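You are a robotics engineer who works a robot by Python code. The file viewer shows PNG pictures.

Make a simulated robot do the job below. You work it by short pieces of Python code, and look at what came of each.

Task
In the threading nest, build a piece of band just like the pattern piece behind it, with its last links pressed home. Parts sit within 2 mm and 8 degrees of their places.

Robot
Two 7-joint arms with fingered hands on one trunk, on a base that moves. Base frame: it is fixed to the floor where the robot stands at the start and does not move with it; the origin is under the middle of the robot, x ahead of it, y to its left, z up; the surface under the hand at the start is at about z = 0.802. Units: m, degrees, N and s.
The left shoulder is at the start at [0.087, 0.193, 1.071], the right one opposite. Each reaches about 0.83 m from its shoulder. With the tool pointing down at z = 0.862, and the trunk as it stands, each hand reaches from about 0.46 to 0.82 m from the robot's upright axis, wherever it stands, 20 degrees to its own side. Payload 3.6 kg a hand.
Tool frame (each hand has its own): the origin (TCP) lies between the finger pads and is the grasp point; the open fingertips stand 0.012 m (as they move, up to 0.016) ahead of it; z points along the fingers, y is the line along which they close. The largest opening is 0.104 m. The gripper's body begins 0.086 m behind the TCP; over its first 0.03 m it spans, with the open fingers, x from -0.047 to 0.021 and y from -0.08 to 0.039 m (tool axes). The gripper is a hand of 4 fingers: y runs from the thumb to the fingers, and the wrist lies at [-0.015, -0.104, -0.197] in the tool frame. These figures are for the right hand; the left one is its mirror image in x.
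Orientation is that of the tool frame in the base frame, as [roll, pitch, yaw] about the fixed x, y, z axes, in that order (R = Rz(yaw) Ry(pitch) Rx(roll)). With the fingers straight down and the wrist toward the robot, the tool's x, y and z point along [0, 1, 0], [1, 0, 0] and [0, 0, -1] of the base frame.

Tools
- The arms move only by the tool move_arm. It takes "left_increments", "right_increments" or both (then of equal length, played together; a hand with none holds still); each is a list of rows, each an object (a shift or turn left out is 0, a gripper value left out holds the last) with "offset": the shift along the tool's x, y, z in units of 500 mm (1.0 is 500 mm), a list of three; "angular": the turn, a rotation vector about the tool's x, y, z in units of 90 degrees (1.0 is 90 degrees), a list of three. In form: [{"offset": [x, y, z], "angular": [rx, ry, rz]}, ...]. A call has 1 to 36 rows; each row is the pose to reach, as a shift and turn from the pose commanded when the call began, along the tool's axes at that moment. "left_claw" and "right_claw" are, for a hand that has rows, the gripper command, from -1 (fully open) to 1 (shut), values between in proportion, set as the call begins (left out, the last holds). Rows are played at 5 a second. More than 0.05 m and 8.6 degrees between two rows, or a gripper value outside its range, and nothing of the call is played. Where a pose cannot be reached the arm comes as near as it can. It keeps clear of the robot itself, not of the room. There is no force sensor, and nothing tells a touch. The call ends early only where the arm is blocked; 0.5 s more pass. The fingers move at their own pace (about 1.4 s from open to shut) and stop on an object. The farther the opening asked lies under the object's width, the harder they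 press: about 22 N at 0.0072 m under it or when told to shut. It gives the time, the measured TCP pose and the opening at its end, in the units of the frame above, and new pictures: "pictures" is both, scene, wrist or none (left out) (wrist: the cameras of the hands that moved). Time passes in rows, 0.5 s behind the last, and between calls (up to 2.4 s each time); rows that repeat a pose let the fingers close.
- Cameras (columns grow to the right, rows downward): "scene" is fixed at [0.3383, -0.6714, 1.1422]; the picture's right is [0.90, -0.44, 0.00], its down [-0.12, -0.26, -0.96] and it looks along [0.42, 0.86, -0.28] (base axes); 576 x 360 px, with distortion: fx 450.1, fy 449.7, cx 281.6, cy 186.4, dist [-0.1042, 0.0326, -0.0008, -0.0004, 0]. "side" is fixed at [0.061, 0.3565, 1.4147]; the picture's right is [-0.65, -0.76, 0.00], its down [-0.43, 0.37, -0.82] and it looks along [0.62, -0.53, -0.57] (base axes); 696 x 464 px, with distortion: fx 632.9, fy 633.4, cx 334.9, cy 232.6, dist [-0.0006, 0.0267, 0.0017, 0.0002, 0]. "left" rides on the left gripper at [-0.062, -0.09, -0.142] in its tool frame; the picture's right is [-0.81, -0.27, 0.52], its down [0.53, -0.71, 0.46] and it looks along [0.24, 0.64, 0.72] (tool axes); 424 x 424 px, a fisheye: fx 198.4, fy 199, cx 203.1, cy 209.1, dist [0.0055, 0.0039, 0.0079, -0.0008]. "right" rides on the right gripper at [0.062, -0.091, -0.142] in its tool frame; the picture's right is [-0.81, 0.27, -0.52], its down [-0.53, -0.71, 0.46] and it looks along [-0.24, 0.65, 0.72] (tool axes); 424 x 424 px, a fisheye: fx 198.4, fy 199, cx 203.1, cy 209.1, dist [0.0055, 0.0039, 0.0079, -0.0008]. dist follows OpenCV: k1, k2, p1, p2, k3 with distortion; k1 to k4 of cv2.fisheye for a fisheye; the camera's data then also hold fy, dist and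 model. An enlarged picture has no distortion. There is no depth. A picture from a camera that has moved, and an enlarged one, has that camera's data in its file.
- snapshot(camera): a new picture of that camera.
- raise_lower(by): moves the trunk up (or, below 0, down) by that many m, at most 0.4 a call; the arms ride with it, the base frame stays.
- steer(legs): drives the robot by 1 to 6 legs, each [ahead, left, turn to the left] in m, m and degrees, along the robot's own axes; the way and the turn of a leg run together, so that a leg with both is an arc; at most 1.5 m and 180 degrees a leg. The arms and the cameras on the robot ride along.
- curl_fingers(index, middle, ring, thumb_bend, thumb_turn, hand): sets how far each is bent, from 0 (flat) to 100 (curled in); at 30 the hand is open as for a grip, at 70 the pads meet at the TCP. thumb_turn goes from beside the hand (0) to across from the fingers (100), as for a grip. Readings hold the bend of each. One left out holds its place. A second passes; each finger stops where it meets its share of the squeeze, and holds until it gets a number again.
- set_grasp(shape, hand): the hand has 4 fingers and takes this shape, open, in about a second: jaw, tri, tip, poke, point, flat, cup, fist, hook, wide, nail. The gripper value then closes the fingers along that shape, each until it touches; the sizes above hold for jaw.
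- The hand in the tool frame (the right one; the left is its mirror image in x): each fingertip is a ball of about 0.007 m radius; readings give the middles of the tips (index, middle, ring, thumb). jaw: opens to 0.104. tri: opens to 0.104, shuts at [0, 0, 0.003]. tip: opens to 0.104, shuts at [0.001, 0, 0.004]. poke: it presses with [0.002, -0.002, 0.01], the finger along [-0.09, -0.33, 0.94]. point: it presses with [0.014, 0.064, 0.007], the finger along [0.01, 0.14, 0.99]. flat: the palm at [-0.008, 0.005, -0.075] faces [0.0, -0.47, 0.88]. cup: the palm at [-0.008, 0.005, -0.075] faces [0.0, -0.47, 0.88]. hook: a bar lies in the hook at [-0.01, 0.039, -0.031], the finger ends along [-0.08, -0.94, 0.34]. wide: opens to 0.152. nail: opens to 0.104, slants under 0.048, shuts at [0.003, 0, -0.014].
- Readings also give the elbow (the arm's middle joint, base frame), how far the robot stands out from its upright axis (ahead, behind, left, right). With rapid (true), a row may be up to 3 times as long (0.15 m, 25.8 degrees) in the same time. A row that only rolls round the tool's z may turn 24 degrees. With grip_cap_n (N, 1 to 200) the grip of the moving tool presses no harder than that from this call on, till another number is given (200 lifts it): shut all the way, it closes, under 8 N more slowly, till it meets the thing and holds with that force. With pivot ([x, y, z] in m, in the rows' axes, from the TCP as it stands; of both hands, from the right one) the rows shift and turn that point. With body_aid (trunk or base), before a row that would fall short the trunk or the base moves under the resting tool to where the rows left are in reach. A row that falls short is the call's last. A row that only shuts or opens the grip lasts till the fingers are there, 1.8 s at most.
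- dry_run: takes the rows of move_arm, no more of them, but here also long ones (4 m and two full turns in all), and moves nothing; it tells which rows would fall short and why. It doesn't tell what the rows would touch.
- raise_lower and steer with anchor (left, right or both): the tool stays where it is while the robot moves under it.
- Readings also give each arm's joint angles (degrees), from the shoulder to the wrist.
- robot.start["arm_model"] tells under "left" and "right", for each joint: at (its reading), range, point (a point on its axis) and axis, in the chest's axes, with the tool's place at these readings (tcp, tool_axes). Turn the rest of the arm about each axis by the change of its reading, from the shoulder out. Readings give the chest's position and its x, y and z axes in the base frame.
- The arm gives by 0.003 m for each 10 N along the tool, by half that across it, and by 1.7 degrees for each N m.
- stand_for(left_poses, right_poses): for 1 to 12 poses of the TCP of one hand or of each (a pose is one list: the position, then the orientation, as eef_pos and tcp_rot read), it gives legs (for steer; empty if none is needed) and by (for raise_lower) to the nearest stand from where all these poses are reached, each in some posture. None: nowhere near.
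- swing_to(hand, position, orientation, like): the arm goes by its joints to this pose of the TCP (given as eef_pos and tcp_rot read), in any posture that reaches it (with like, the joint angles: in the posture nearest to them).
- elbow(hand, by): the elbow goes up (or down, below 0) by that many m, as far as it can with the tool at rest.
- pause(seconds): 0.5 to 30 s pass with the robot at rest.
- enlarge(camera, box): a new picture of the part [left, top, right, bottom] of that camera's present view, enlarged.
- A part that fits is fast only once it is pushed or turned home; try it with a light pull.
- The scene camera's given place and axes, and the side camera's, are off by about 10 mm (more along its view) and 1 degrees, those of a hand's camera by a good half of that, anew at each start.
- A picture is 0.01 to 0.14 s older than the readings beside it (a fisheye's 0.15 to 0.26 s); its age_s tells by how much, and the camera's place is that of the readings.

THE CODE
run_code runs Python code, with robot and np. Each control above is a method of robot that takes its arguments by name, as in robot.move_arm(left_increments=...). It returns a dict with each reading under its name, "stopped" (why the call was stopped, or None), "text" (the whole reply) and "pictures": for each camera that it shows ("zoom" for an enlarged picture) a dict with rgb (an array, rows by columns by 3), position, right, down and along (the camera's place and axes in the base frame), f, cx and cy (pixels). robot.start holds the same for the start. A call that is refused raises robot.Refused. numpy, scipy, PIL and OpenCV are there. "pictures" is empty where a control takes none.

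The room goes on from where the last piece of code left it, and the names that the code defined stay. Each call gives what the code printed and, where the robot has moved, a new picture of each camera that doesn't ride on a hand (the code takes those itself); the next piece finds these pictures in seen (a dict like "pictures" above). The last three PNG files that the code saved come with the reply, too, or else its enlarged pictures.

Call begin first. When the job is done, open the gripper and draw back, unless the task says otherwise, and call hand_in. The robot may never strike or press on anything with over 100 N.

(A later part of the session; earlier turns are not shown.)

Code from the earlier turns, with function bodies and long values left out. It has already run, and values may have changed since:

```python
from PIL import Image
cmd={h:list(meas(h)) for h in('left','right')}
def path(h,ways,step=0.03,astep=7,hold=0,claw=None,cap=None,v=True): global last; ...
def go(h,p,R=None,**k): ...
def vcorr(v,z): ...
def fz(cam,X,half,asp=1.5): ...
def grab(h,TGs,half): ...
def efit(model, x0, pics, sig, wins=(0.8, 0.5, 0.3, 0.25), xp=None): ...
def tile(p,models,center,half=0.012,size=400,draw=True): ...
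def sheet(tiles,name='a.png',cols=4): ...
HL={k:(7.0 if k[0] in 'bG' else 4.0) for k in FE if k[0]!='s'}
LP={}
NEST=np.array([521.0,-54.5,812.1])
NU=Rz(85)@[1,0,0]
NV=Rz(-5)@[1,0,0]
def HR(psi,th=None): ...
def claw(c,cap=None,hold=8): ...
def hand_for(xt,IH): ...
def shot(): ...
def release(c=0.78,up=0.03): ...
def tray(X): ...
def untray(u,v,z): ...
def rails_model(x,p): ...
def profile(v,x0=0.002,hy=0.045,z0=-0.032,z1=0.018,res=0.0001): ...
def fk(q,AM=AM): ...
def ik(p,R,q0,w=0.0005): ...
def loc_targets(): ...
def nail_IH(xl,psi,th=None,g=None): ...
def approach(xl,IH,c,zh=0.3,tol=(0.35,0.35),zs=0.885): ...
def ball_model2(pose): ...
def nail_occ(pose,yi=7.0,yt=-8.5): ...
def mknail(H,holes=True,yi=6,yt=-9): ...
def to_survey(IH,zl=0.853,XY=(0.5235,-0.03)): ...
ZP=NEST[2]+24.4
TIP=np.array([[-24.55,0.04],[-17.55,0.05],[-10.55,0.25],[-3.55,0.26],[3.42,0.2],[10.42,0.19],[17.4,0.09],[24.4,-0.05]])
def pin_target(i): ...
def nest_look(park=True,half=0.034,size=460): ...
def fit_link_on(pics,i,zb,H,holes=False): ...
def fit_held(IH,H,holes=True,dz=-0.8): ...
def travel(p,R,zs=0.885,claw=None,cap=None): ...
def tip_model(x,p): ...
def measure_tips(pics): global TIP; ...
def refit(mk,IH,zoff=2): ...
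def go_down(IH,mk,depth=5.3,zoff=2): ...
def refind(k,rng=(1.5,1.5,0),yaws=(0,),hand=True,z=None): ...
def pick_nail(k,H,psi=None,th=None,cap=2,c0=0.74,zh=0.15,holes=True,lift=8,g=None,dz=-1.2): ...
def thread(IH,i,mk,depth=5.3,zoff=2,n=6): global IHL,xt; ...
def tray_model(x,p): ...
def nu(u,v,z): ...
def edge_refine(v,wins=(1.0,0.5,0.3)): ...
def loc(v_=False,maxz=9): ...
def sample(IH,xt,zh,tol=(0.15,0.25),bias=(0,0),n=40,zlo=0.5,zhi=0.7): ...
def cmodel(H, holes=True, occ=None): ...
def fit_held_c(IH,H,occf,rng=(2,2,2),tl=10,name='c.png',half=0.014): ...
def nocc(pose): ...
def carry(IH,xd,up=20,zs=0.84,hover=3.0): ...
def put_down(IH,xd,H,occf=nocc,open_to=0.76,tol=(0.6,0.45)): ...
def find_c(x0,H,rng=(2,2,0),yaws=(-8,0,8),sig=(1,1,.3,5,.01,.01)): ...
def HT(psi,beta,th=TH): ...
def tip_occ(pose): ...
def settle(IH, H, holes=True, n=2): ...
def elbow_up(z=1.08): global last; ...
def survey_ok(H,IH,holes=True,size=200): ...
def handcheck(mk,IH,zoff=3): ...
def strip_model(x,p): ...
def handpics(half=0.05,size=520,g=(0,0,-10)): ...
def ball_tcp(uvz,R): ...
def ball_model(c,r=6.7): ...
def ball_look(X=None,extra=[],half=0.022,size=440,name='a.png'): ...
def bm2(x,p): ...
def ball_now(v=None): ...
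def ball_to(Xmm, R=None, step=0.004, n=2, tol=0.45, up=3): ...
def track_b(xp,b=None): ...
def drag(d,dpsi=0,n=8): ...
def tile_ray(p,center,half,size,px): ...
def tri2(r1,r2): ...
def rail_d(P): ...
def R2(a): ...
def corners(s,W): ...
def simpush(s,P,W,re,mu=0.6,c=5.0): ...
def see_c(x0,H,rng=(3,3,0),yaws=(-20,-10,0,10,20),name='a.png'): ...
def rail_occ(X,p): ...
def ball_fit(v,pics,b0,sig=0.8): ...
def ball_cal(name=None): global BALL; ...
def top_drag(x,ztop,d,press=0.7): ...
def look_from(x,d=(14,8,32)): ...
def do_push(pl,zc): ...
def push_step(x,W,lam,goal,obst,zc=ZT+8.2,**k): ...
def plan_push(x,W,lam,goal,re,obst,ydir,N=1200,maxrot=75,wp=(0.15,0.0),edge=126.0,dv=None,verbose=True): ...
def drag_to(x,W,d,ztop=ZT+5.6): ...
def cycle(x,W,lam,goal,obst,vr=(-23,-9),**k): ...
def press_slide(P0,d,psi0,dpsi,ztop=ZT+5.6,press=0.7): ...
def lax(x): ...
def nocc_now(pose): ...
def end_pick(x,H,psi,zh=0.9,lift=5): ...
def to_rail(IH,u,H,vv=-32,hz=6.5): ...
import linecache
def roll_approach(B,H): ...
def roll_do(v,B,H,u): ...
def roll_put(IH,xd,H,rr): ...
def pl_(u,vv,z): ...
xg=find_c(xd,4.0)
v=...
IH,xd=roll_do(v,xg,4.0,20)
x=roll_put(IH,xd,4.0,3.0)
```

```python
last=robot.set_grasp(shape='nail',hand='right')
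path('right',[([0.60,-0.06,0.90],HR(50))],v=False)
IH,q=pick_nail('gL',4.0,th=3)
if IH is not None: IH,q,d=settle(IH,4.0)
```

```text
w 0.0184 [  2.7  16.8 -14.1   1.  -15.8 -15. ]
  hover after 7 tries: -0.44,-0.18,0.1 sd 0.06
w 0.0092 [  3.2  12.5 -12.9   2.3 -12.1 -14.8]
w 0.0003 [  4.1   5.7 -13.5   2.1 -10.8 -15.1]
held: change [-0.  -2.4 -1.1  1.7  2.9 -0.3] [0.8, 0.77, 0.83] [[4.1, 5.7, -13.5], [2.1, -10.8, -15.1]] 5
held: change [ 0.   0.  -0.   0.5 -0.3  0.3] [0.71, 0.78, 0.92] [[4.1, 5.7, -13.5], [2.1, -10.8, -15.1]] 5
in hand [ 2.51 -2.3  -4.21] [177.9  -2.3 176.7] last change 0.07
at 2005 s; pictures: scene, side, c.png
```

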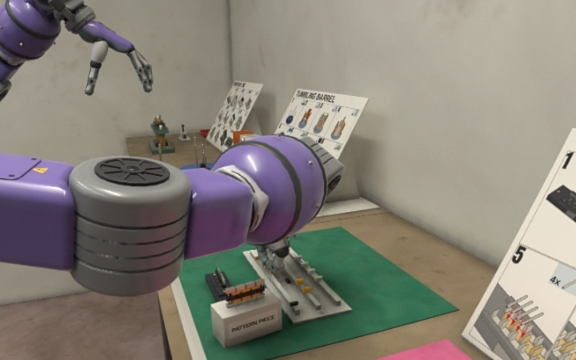

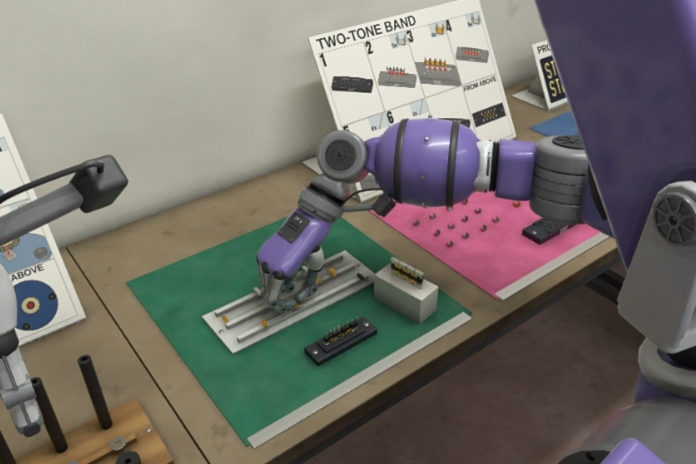

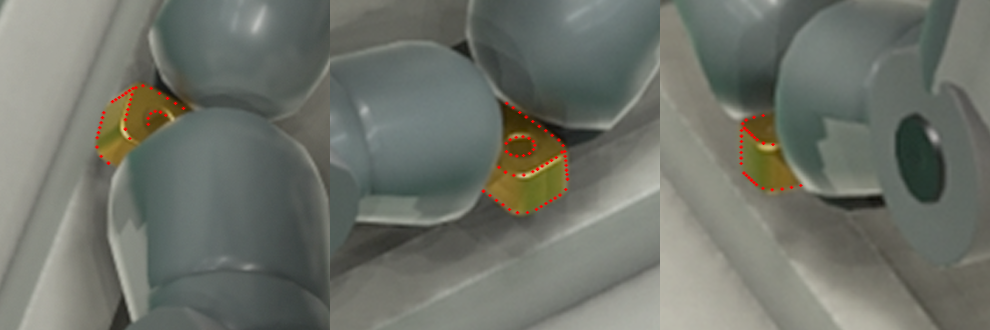

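```python
IH,mk,ok=survey_ok(4.0,IH);print(ok)
if ok: ok=thread(IH,1,mk,depth=5.3,zoff=2);print(ok)
```

```text
few landmarks 0 {'gF': 0.01, 'g1': 0.04, 'sTL': 0.03, 'sNL': 0.02}
 change [ -0.15  -0.41  -0.21   3.04 -10.19   2.18] [0.83, 0.68, 0.61, 0.79, 0.45, 0.92, 0.62]
 change [ -0.08  -0.5   -0.28   2.56 -11.56   2.43] [0.81, 0.76, 0.53, 0.92, 0.42, 0.81, 0.64]
 change [ 0.3  -1.13  0.64 -6.9  -3.65 -1.64] [0.5, 0.45, 0.31, 0.0, 0.36, 0.39, 0.54]
 per view [[0.09, -0.03], [-0.06, -0.04], [-0.15, -0.11], [0.05, 0.22], [0.08, 0.14], [0.05, 0.08], [-0.09, -0.0]]
[ 2.15 -2.55 -4.  ] [174.4   7.7 179. ]
True
  hover after 4 tries: 0.02,-0.02,0.4 sd 0.11
by hand [ 0.02 -0.02  2.23 -0.13  0.23  0.02] seen [-0.02  0.16  2.02  0.16 -2.25  0.74] [1.0, 0.89, 0.57]
  down -0.03,0.13,1.1 | -0.03,0.12,-0.4 | -0.03,0.17,-1.9
by hand [-0.03  0.17 -1.85  0.18 -2.2   0.75] seen [-0.17  0.25 -1.86 -1.25 -4.02  1.9 ] [1.0, 0.87, 0.65]
by hand [ 0.02  0.2  -5.15  0.17 -2.23  0.77] seen [-0.13  0.3  -5.23 -1.46 -3.98  1.85] [0.96, 0.8, 0.48]
True
at 2034 s; pictures: scene, side, b.png, a.png
```

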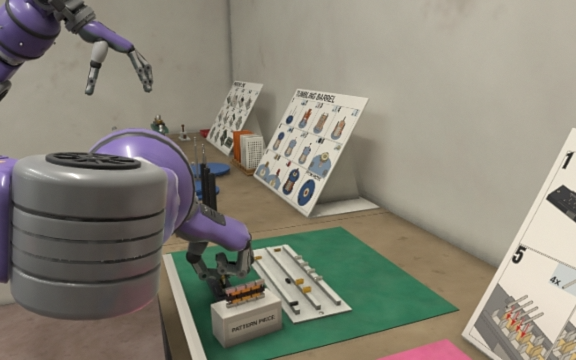

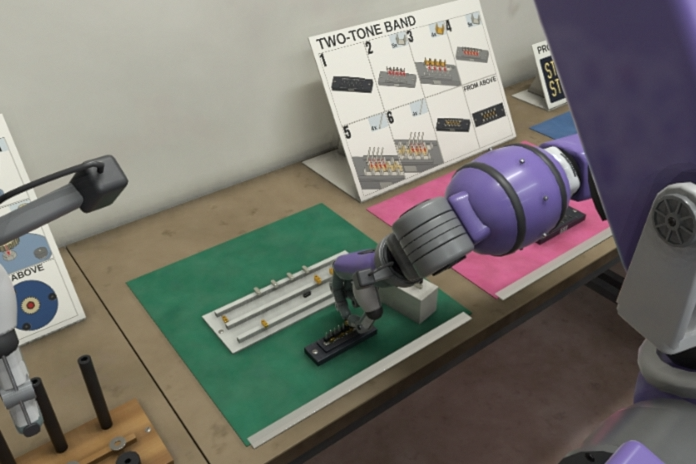

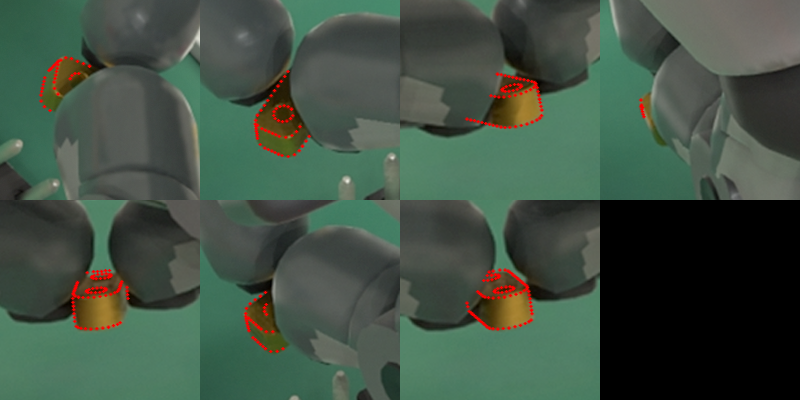

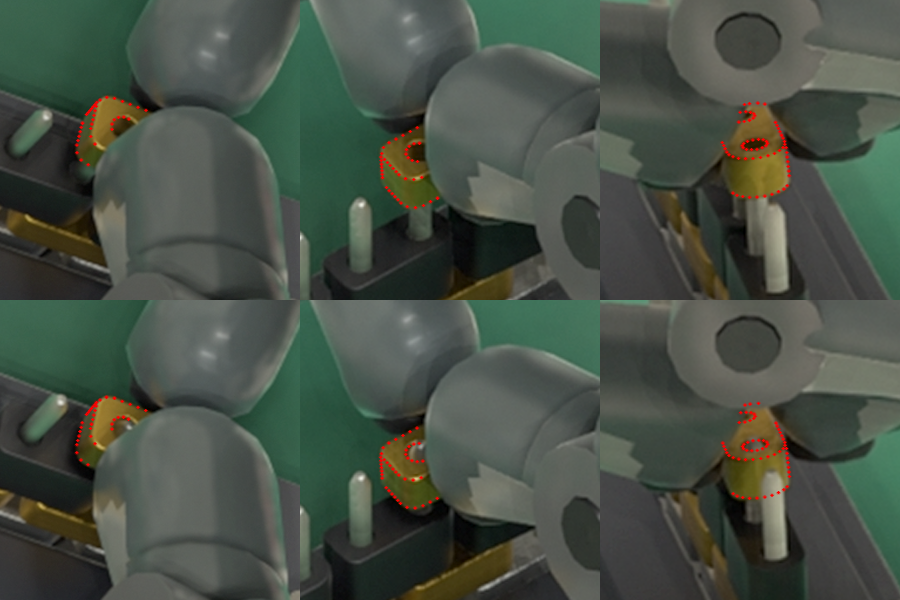

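```python
release(0.8,0.03); pics=nest_look(size=330);x=fit_link_on(pics,1,NEST[2]+16.35,4.0);measure_tips(pics);Image.open('a.png').save('b.png')
go('right',[0.64,0.02,0.89],HR(45),hold=4,v=False);elbow_up()
xx,tl=refind('gF',rng=(0.8,0.8,0));sheet(tl)
IH,q=pick_nail('gF',4.0,psi=84,th=2.5)
if IH is not None: IH,q,d=settle(IH,4.0)
```

```text
w 0.006 [  2.8  11.3 -13.2   2.1 -10.8 -15.1]
w 0.0098 [  3.4  12.4 -12.9   2.1 -12.5 -15.2]
link on 1 [ 0.05  0.09  0.16 -1.4  -0.03  1.55] [0.49, 0.72, 0.7]
tips u [ 0.03 -0.27 -0.1   0.07  0.39  0.32  0.12  0.12] v [-0.08 -0.08  0.24  0.25  0.23  0.14  0.26  0.16] z [-0.  -0.  -0.  -0.1 -0.1 -0.1  0.2  0.2]
gF moved [ 0.02 -0.01  0.05 -0.25] [0.71, 0.76, 0.92] tray [105.2  16.3 805.7] -8.6
w 0.0168 [  2.2  17.3 -12.7   1.8 -15.7 -14.4]
  hover after 2 tries: -0.09,0.18,-0.1 sd 0.09
w 0.0096 [  3.2  10.9 -14.1   1.8 -12.  -15.3]
w 0.0015 [  3.5   6.5 -14.1   0.9  -9.7 -15.6]
held: change [-0.7 -1.5 -1.2  1.  -3.4  4. ] [0.85, 0.9, 0.67] [[3.5, 6.5, -14.1], [3.1, -10.3, -15.6]] 4
held: change [-0.   0.   0.   0.2 -0.3  0.8] [0.92, 0.92, 0.68] [[3.5, 6.5, -14.1], [3.1, -10.3, -15.6]] 4
in hand [ 3.49 -1.78 -4.26] [-179.1    3.8 -177.8] last change 0.03
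at 2064 s; pictures: scene, side, b.png, a.png, c.png
```

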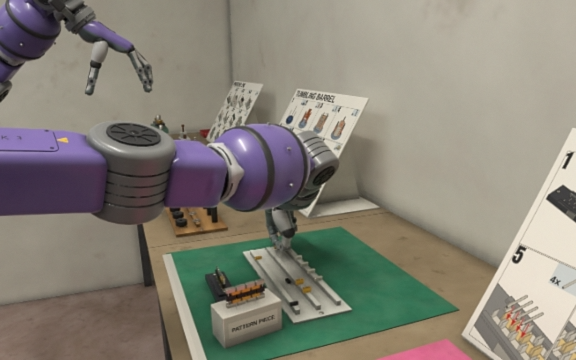

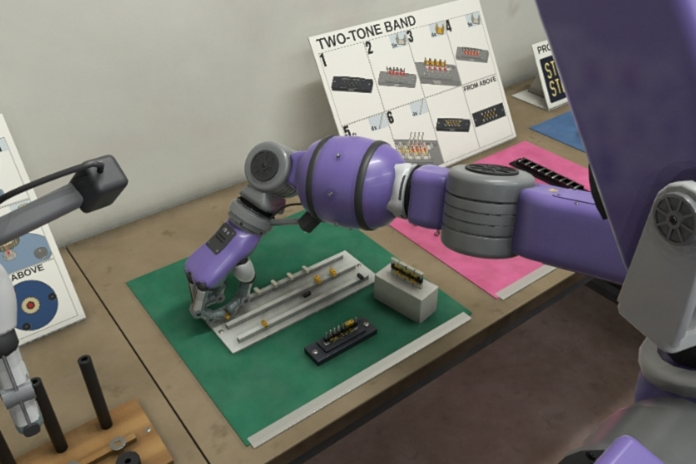

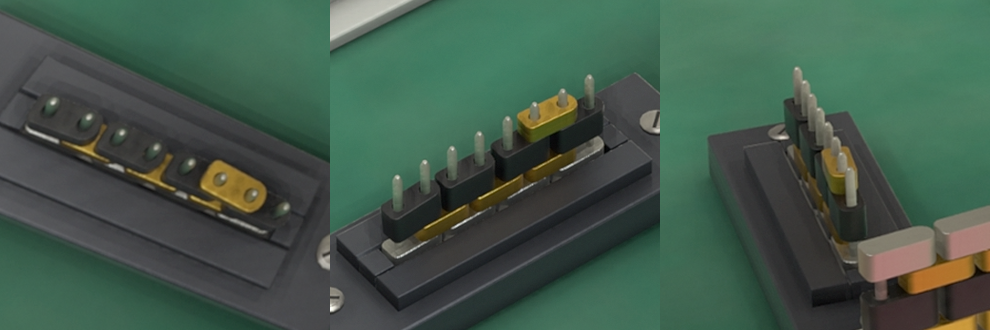

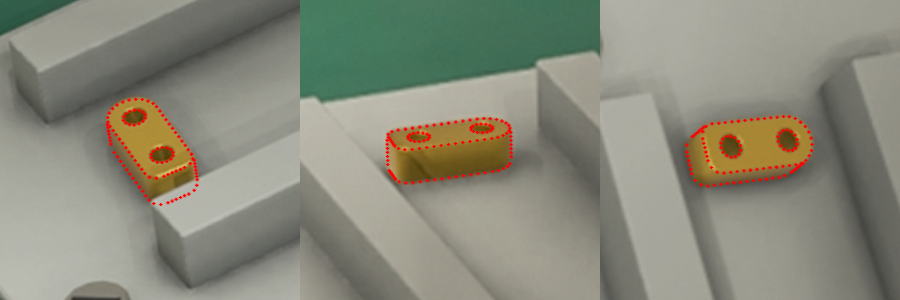

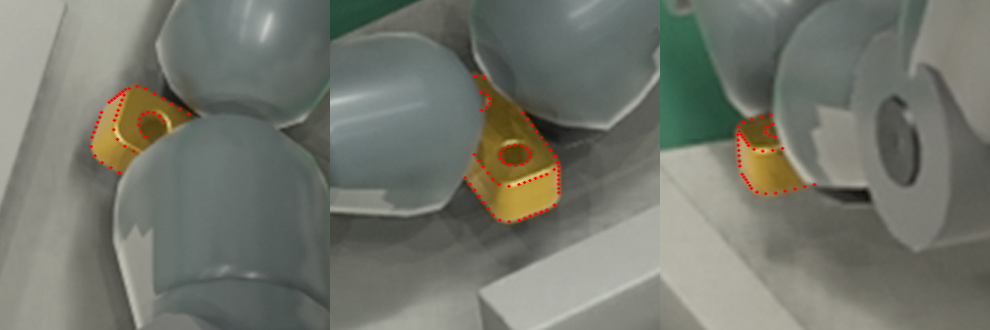

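```python
def to_survey(IH,zl=0.853,XY=(0.5235,-0.03)):
    c=cmd['right'][0];p,R=hand_for(np.r_[XY[0]*1e3,XY[1]*1e3,zl*1e3,-70,0,0],IH)
    return path('right',[([c[0],c[1],c[2]+0.012],None,0.003),([c[0],c[1],0.862],None,0.006),([p[0],p[1],0.862],R,0.007)],astep=3.5,v=False)
IH,mk,ok=survey_ok(4.0,IH);print(ok)
if ok: ok=thread(IH,3,mk,depth=5.3,zoff=2);print(ok)
```

```text
few landmarks -20 {'g1': 0.05, 'kF': 0.1, 'sTL': 0.01, 'sNL': 0.02}
few landmarks 0 {'g1': 0.06, 'sTL': 0.03, 'sNL': 0.03}
 change [-0.   -0.38 -0.27  1.33 -3.91 -0.33] [0.86, 0.78, 0.71, 0.83, 0.71, 0.85, 0.72]
 change [-0.   -0.39 -0.27  1.28 -3.96 -0.29] [0.86, 0.78, 0.69, 0.81, 0.73, 0.85, 0.72]
 change [-0.   -0.39 -0.27  1.33 -3.92 -0.41] [0.86, 0.81, 0.69, 0.81, 0.73, 0.82, 0.72]
 per view [[-0.02, -0.11], [0.03, -0.12], [-0.04, -0.09], [0.0, -0.02], [-0.01, 0.1], [0.01, 0.05], [-0.06, 0.03]]
[ 3.11 -1.88 -4.02] [ 179.7    7.8 -178.2]
True
  hover after 3 tries: -0.09,0.01,0.1 sd 0.15
by hand [-0.09  0.01  1.94 -0.02 -0.21  0.1 ] seen [ 0.06 -0.05  1.95  0.54 -1.4   0.8 ] [0.98, 0.98, 0.65]
  down 0.00,-0.06,0.8 | 0.07,-0.13,-0.1 | 0.18,-0.17,-1.3
by hand [ 0.18 -0.17 -1.35  0.51 -1.44  0.8 ] seen [ 0.14 -0.04 -1.42  0.81 -1.68  2.65] [0.98, 0.93, 0.76]
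by hand [-0.8  -0.47 -4.91  0.49 -1.42  0.84] seen [-0.87 -0.34 -5.04 -0.4  -1.61  1.26] [0.96, 0.77, 0.53]
True
at 2093 s; pictures: scene, side, b.png, a.png
```

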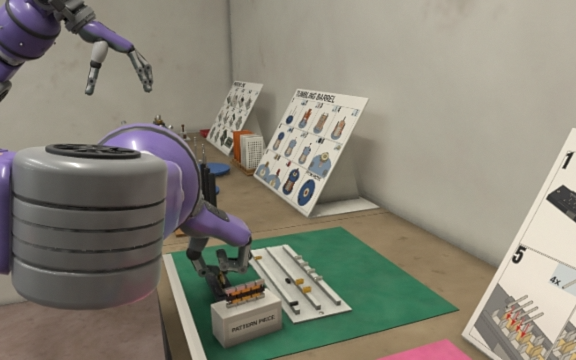

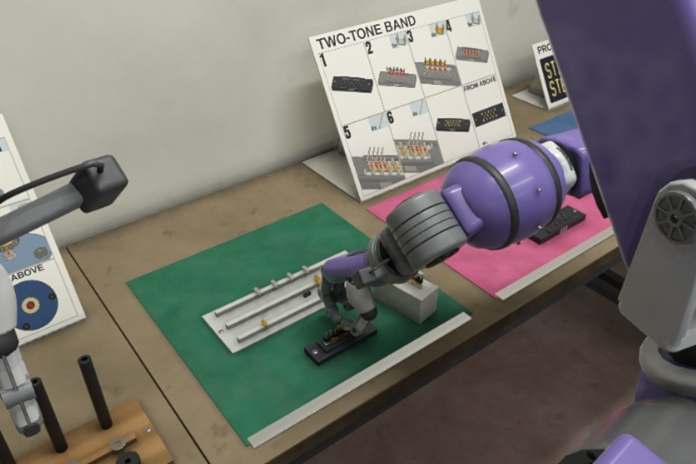

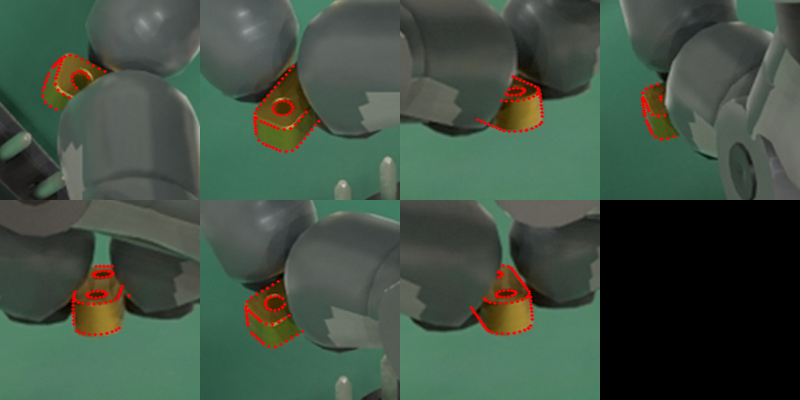

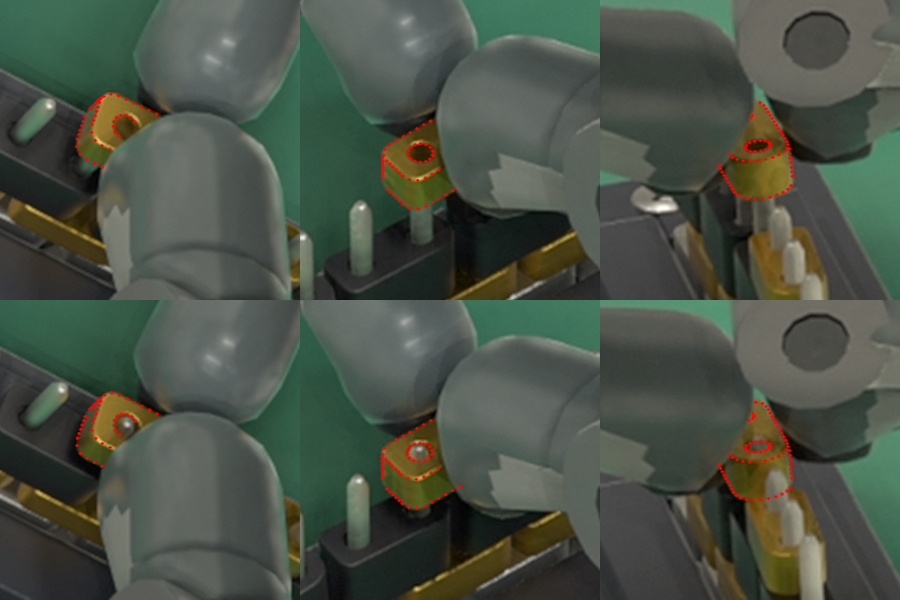

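```python
release(0.8,0.03); pics=nest_look(size=400);x=fit_link_on(pics,3,NEST[2]+16.35,4.0);measure_tips(pics);Image.open('a.png').save('b.png')
go('right',[0.61,0.0,0.89],HR(45),hold=4,v=False);elbow_up()
xx,tl=refind('g1',rng=(0.8,0.8,0));sheet(tl)
IH,q=pick_nail('g1',4.0,th=3)
if IH is not None: IH,q,d=settle(IH,4.0)
```

```text
w 0.0056 [  2.9  10.9 -13.2   3.1 -10.3 -15.6]
w 0.0101 [  3.6  12.7 -12.4   3.3 -13.1 -14.8]
link on 3 [-0.42 -0.07  0.21 -1.69  0.82  2.93] [0.68, 0.69, 0.65]
tips u [ 0.05 -0.46 -0.2   0.02  0.08 -0.33 -0.04 -0.07] v [-0.07 -0.17 -0.08  0.03 -0.   -0.04  0.21  0.12] z [-0.   0.  -0.2  0.2 -0.4  0.  -0.1 -0.1]
g1 moved [-0.   -0.04 -0.01  0.16] [0.95, 0.8, 0.88] tray [ 69.5 -32.  813.8] -5.0
w 0.0183 [  3.2  16.3 -13.    3.6 -16.7 -15. ]
  hover after 2 tries: -0.26,-0.40,-0.1 sd 0.08
w 0.0097 [  2.5  12.  -14.2   3.6 -11.6 -14.4]
w 0.0009 [  4.3   5.2 -12.5   2.9  -9.8 -14.3]
held: change [ 0.2 -2.  -0.8  0.4 -1.9  3.4] [0.69, 0.89, 0.89] [[4.3, 5.2, -12.5], [2.9, -9.8, -14.3]] 2
held: change [ 0.  -0.  -0.   1.9 -0.9 -1.9] [0.8, 0.87, 0.87] [[4.3, 5.2, -12.5], [2.9, -9.8, -14.3]] 4
in hand [ 1.99 -2.01 -4.67] [177.5   3.  178.2] last change 0.04
at 2123 s; pictures: scene, side, b.png, a.png, c.png
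```

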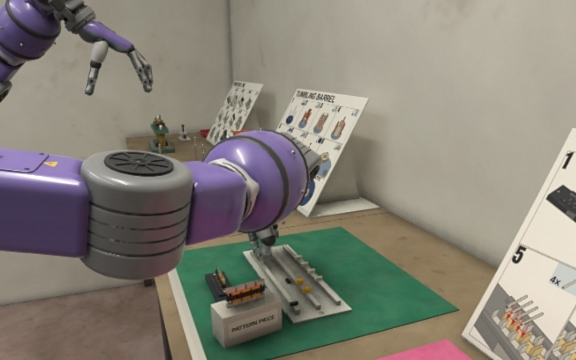

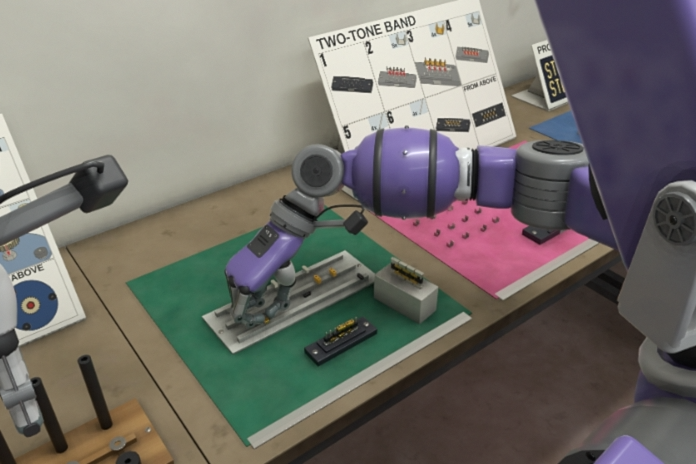

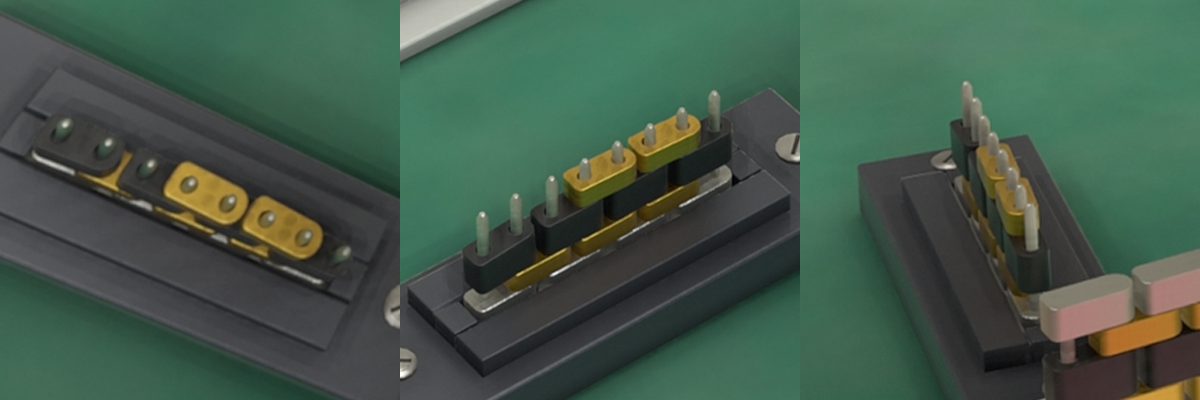

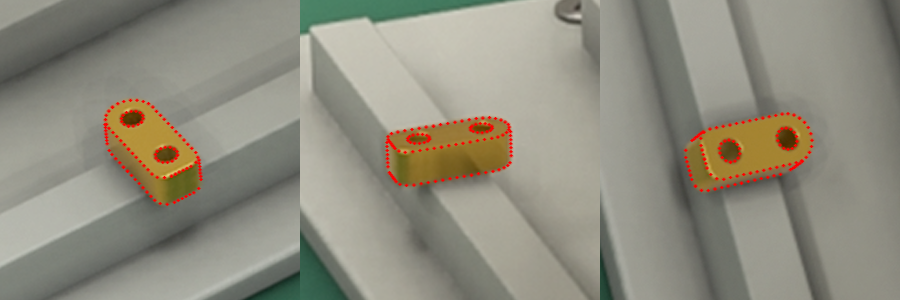

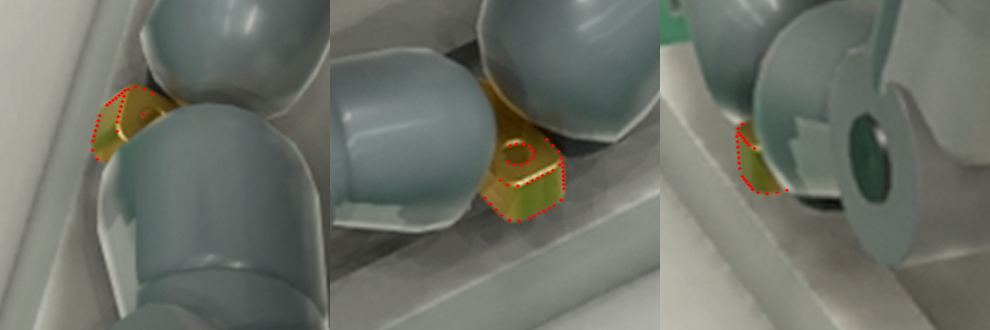

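```python
IH,mk,ok=survey_ok(4.0,IH);print(ok)
if ok: ok=thread(IH,5,mk,depth=5.3,zoff=2);print(ok)
```

```text
few landmarks -20 {'G1': 0.07, 'kF': 0.1, 'sTL': 0.03, 'sNL': 0.05}
few landmarks 0 {'sTL': 0.03, 'sNL': 0.05}
 change [ 0.03 -0.15 -0.32  0.3  -2.67 -0.65] [0.87, 0.93, 0.74, 0.5, 0.63, 0.84, 0.79]
 change [ 0.04 -0.18 -0.33  0.12 -2.82 -0.73] [0.83, 0.93, 0.76, 0.5, 0.65, 0.81, 0.77]
 change [ 0.03 -0.17 -0.32  0.18 -2.79 -0.76] [0.83, 0.93, 0.76, 0.5, 0.63, 0.79, 0.77]
 per view [[-0.12, -0.06], [-0.01, -0.06], [-0.04, -0.1], [0.59, -0.37], [0.02, 0.11], [0.09, 0.07], [-0.08, 0.03]]
[ 1.81 -2.02 -4.36] [177.1   5.6 177.5]
True
  hover after 10 tries: 0.04,-0.04,-0.0 sd 0.15
by hand [ 0.04 -0.04  1.75  0.25 -0.07 -0.12] seen [ 0.26 -0.2   1.79  0.94 -1.4  -0.1 ] [1.0, 0.95, 0.79]
  down 0.27,-0.23,0.8 | 0.32,-0.24,-0.2 | 0.37,-0.30,-1.2 | 0.43,-0.30,-2.5
by hand [ 0.43 -0.3  -2.51  0.96 -1.39 -0.13] seen [ 0.34 -0.26 -2.68  0.77 -1.97  0.37] [0.88, 0.91, 0.81]
by hand [ 0.48  0.05 -4.81  0.88 -1.5  -0.08] seen [ 0.35  0.08 -5.23  0.14 -1.56 -0.71] [0.87, 0.72, 0.59]
True
at 2168 s; pictures: scene, side, b.png, a.png
```

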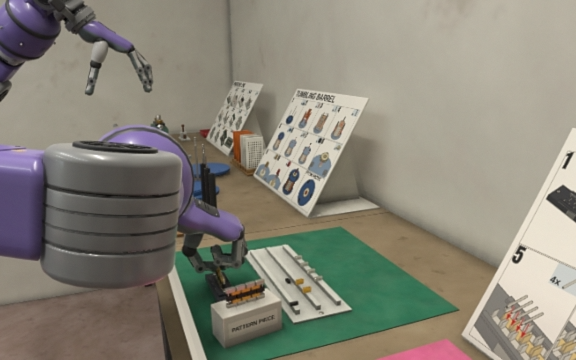

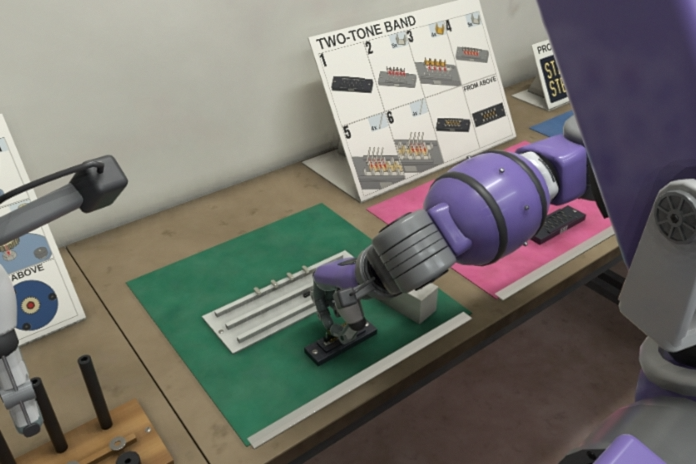

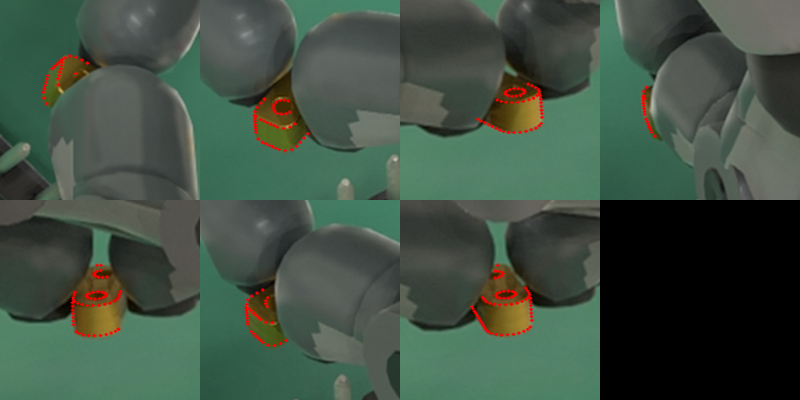

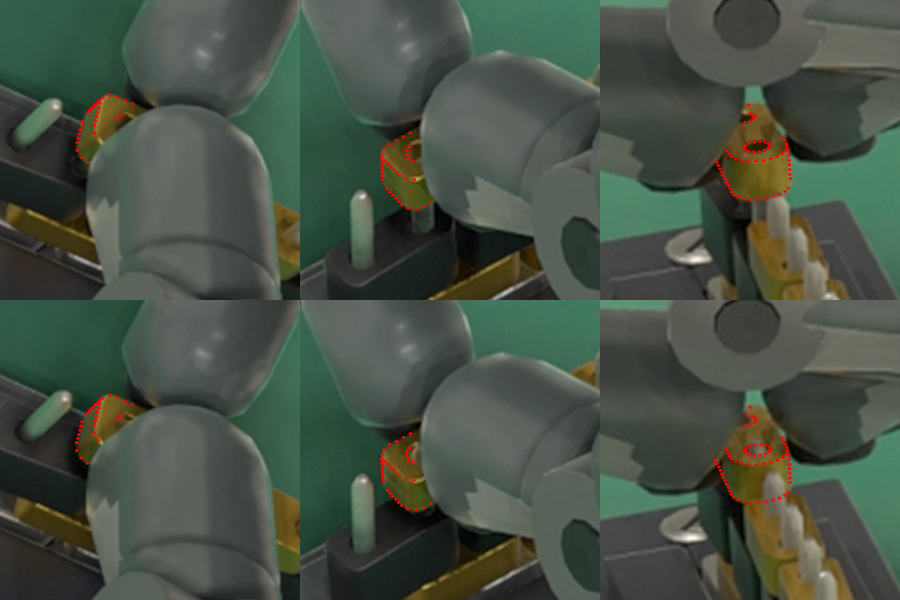

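```python
release(0.8,0.03); pics=nest_look(size=500)
for i in (1,3,5): x=fit_link_on(pics,i,NEST[2]+16.35,4.0)
measure_tips(pics)
go('right',[0.56,0.10,0.92],HR(20),hold=4,v=False)
z1=robot.enlarge(camera='side',box=[335,95,515,205])['pictures']['zoom'];Image.fromarray(z1['rgb']).resize((1260,770),Image.BICUBIC).save('b.png')
z2=robot.enlarge(camera='side',box=[305,0,505,130])['pictures']['zoom'];Image.fromarray(z2['rgb']).resize((1200,780),Image.BICUBIC).save('c.png')
```

```text
w 0.0051 [  4.   10.2 -13.1   3.1 -11.  -14.9]
w 0.0098 [  2.7  13.3 -12.6   2.7 -12.6 -15.3]
link on 1 [ 0.43  0.12  0.13 -2.04 -0.02  0.56] [0.48, 0.62, 0.77]
link on 3 [ 0.13  0.01  0.16 -1.8   0.53  0.22] [0.62, 0.68, 0.64]
link on 5 [ 0.43  0.05  0.08  0.85  0.74 -0.18] [0.71, 0.58, 0.68]
tips u [ 0.11 -0.29 -0.12 -0.2  -0.03 -0.02 -0.03  0.24] v [-0.04 -0.12 -0.01 -0.03 -0.17 -0.11  0.45  0.1 ] z [-0.  -0.   0.   0.  -0.   0.  -0.2  0. ]
at 2177 s; pictures: scene, side, a.png, b.png, c.png
```

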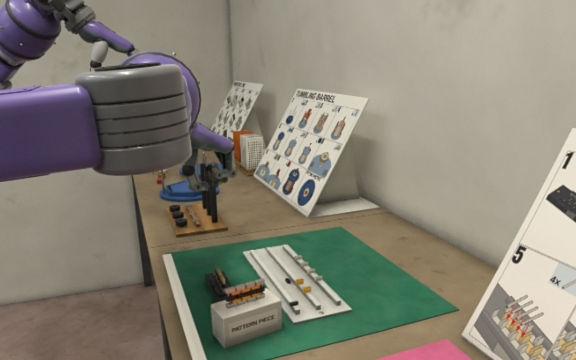

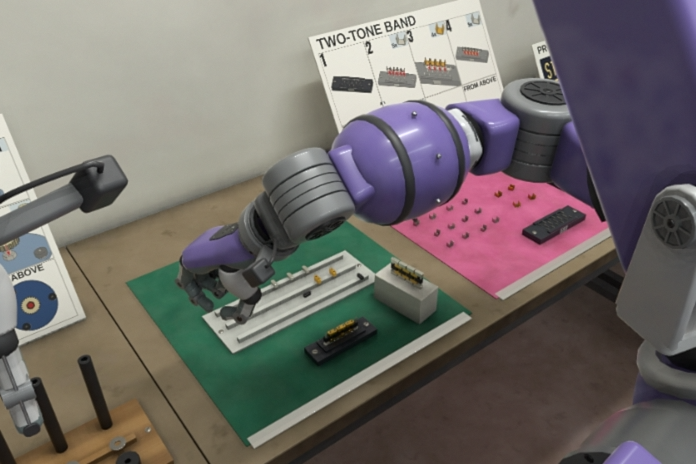

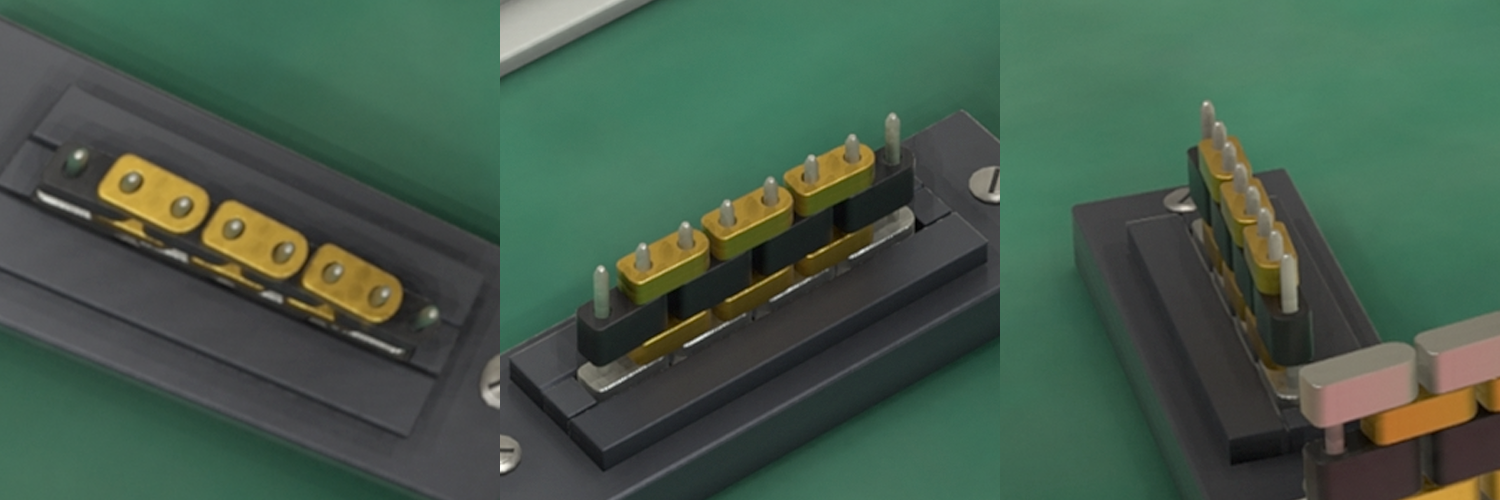

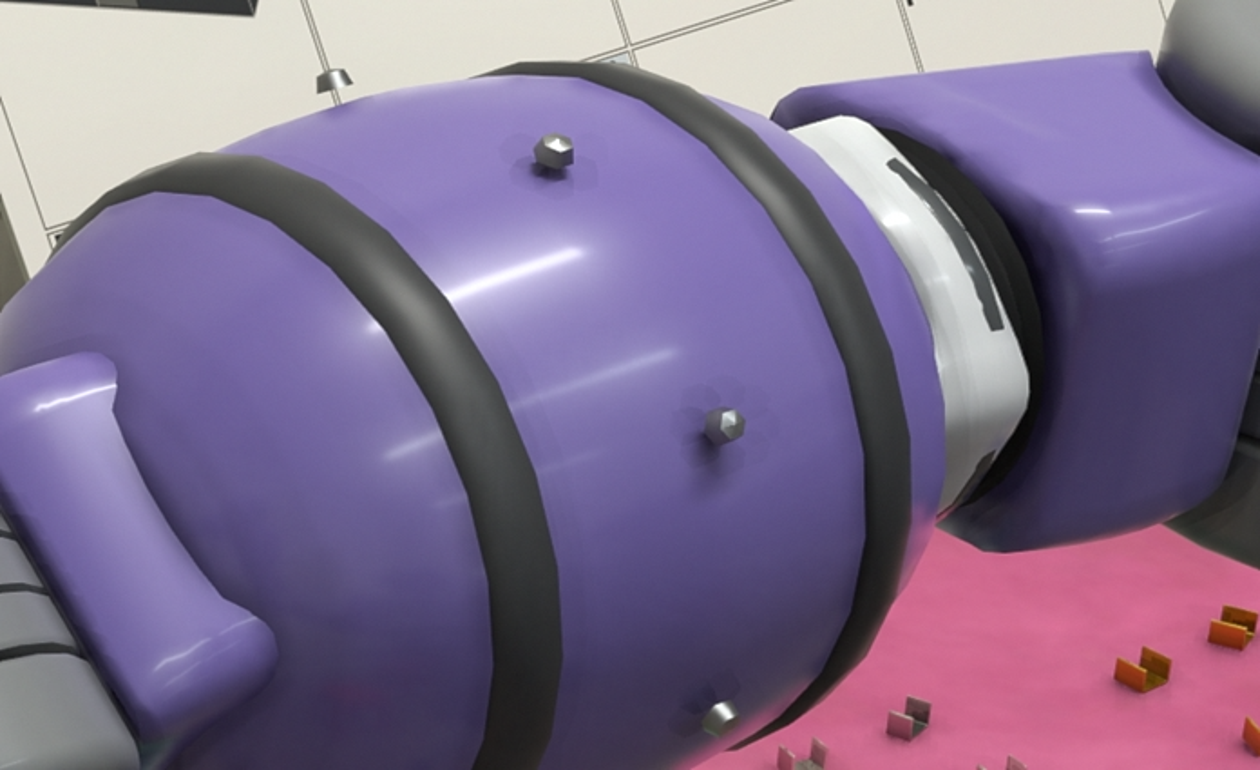

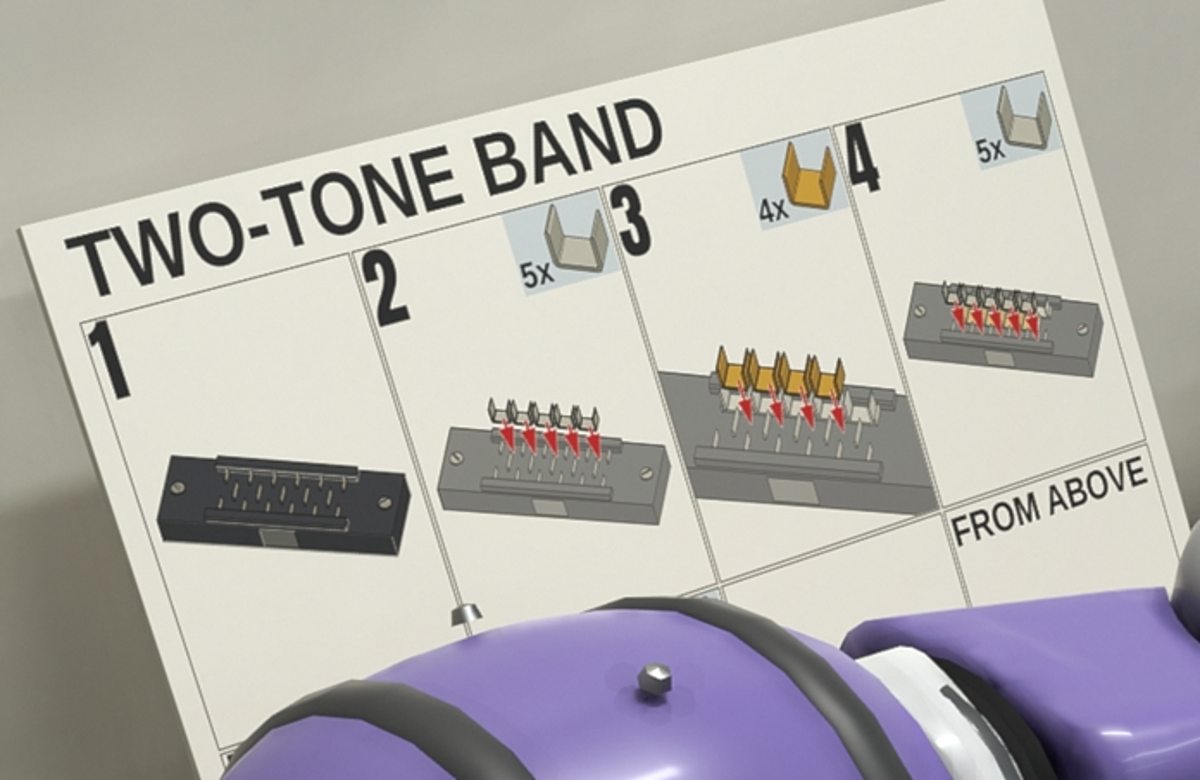

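```python
def tips_multi():
    global TIP
    X=np.r_[NEST[:2]*1e-3,0.834];ps=[]
    for p_,psi in (([0.56,-0.03,0.885],40),([0.565,-0.075,0.885],0),([0.555,-0.085,0.885],-30)):
        go('right',p_,HR(psi),hold=5,v=False);v=loc();w=grab('right',[X],36);w['e']=v['e'];print(np.round(v['sd'],2),len(v['res']))
        if v['ok'] and w['z']: ps.append(vcorr(w,w['z'][0]))
    go('right',[0.585,-0.115,0.90],HR(-5),hold=4,v=False);elbow_up()
    ps+=[fz('side',X,28,1.5),fz('scene',X,22,1.5)]
    def pair(x,p):
        d=np.array([np.cos(np.radians(x[3])),np.sin(np.radians(x[3]))])*3.5
        o=[tip_model([x[0]+s*d[0],x[1]+s*d[1],x[2]],p) for s in(-1,1)]
        return tuple(np.concatenate([a[k] for a in o]) for k in range(3))
    for i in (0,2,4,6):
        c=(TIP[i]+TIP[i+1])/2;x,s,q=efit(pair,[c[0],c[1],ZP,0],ps,[.3,.3,.2,1.0],wins=(.5,.4,.3,.25,.2))
        d=np.array([np.cos(np.radians(x[3])),np.sin(np.radians(x[3]))])*3.5;TIP[i]=x[:2]-d;TIP[i+1]=x[:2]+d
        print(i,np.round(np.array(x)-[-21+7*i,0,ZP,0],2),q)
    return ps
ps=tips_multi();sheet([tile(p,[(tip_model,[t[0],t[1],ZP]) for t in TIP],np.r_[NEST[:2]*1e-3,0.832],0.03,500) for p in ps],cols=3)
```

```text
[0.04 0.05 0.08] 6
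[0.05 0.07 0.07] 5
[0.05 0.06 0.06] 7
0 [ 0.09 -0.16  0.14  0.12] [0.53, 0.81, 0.63, 0.82, 0.52]
2 [-0.12 -0.06 -0.14 -0.3 ] [0.65, 0.64, 0.5, 0.54, 0.49]
4 [ 0.03 -0.06 -0.04 -0.2 ] [0.48, 0.54, 0.69, 0.4, 0.47]
6 [ 0.27  0.03  0.1  -1.45] [0.65, 0.75, 0.59, 0.82, 0.44]
at 2185 s; pictures: scene, side, a.png
```

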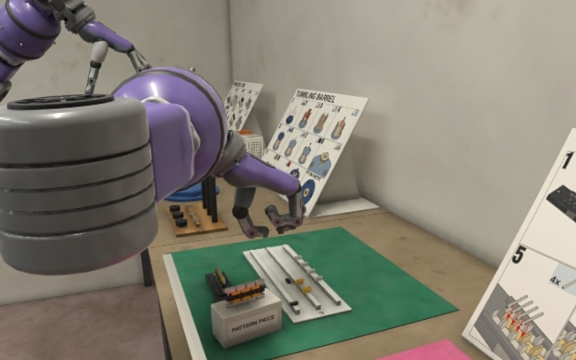

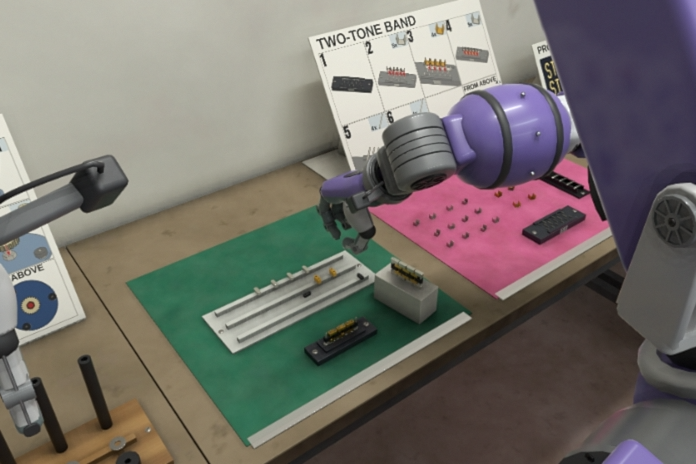

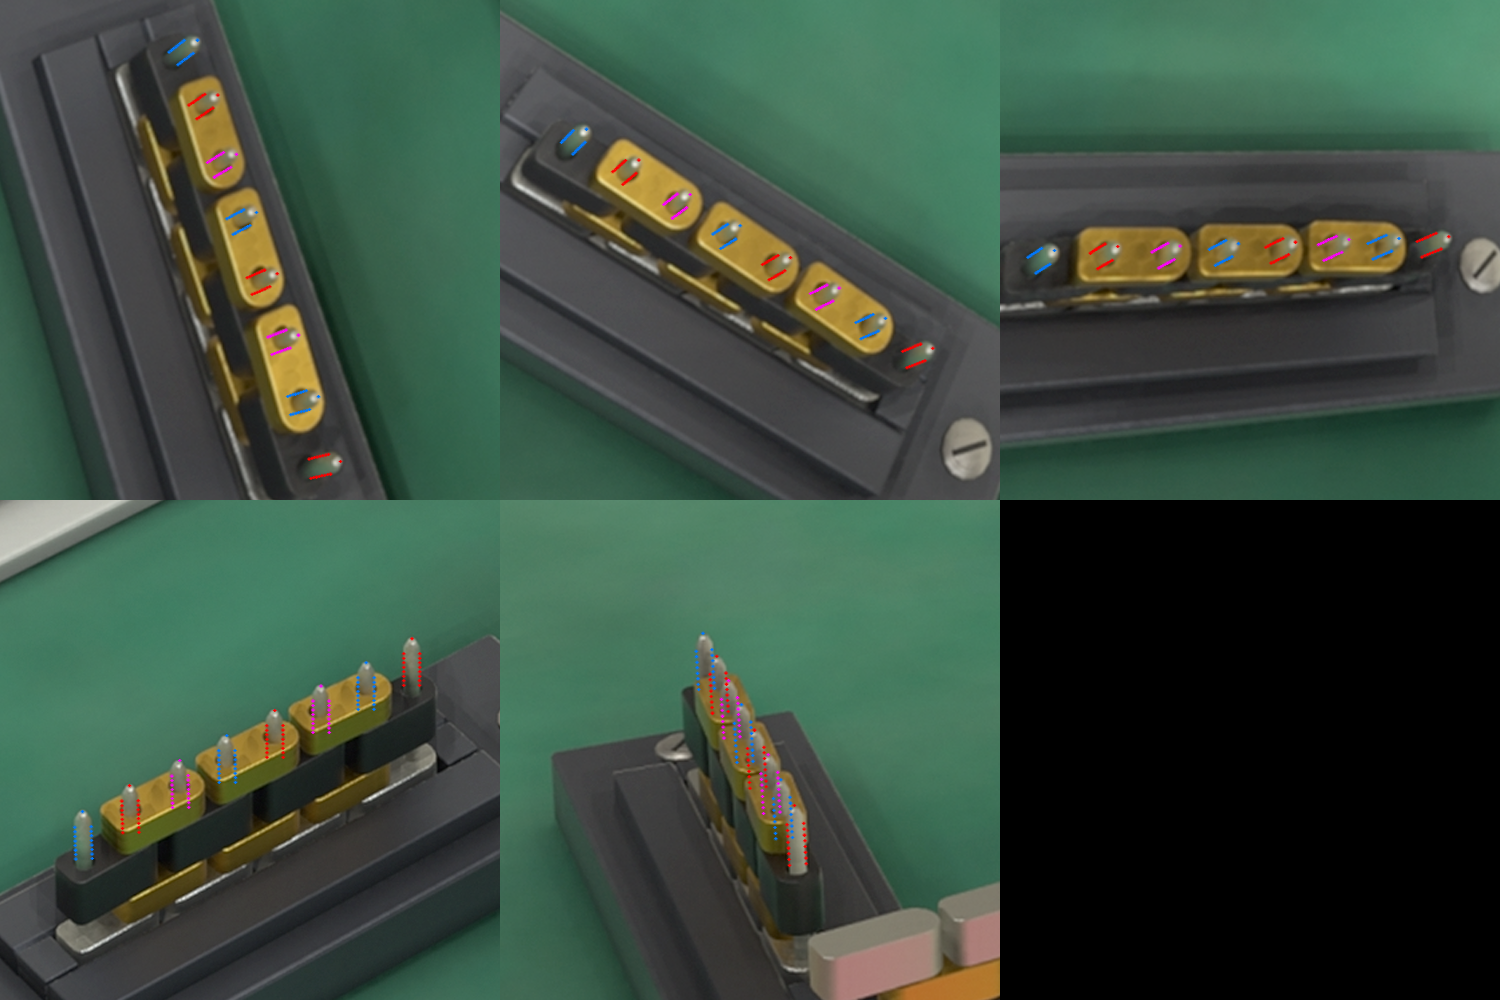

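```python
def tip_model(x,p):
    c=NEST+x[0]*NU+x[1]*NV;c[2]=x[2];cam=p['position']*1e3-c;vd=cam[:2]/np.linalg.norm(cam[:2]);nn=np.array([-vd[1],vd[0],0])
    X=[];T=[]
    for s in(1,-1):
        for dz in np.linspace(2.0,3.5,5): X.append(c+s*0.97*nn-[0,0,dz]);T.append([0,0,1.])
    v3=cam/np.linalg.norm(cam);ez=np.array([0,0,1.])-v3*v3[2];ez/=np.linalg.norm(ez)
    X.append(c-[0,0,0.45]+0.45*ez);T.append(nn)
    return np.array(X)*1e-3,np.array(T),np.r_[np.ones(10),3]
def pair(x,p):
    d=np.array([np.cos(np.radians(x[3])),np.sin(np.radians(x[3]))])*3.5
    o=[tip_model([x[0]+s*d[0],x[1]+s*d[1],x[2]],p) for s in(-1,1)]
    return tuple(np.concatenate([a[k] for a in o]) for k in range(3))
def fit_pairs(ps,idx=(0,2,4,6)):
    for i in idx:
        c=(TIP[i]+TIP[i+1])/2;x,s,q=efit(pair,[c[0],c[1],ZP,0],ps,[.3,.3,.2,1.0],wins=(.5,.4,.3,.25,.2))
        d=np.array([np.cos(np.radians(x[3])),np.sin(np.radians(x[3]))])*3.5;TIP[i]=x[:2]-d;TIP[i+1]=x[:2]+d
        print(i,np.round(np.array(x)-[-21+7*i,0,ZP,0],2),q)
fit_pairs(ps)
XP=np.array([0.517,-0.175,0.858])
t=[tile(fz('side',XP,30,1.5),[],XP,0.036,700),tile(fz('scene',XP,36,1.3),[],XP,0.036,700)]
go('right',[0.575,-0.215,0.93],HR(-10),hold=5,v=False);v=loc();w=grab('right',[XP],50);w['e']=v['e']
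t.append(tile(vcorr(w,w['z'][0]),[],XP,0.036,700));sheet(t,cols=2)
```

```text
0 [ 0.06 -0.14  0.11 -0.13] [0.65, 0.85, 0.68, 0.93, 0.58]
2 [-0.1  -0.07 -0.18 -0.07] [0.81, 0.73, 0.73, 0.79, 0.75]
4 [ 0.02 -0.05 -0.05 -0.04] [0.58, 0.58, 0.85, 0.46, 0.85]
6 [ 0.24  0.03  0.11 -0.84] [0.74, 0.5, 0.65, 0.92, 0.57]
at 2187 s; pictures: scene, side, a.png
```

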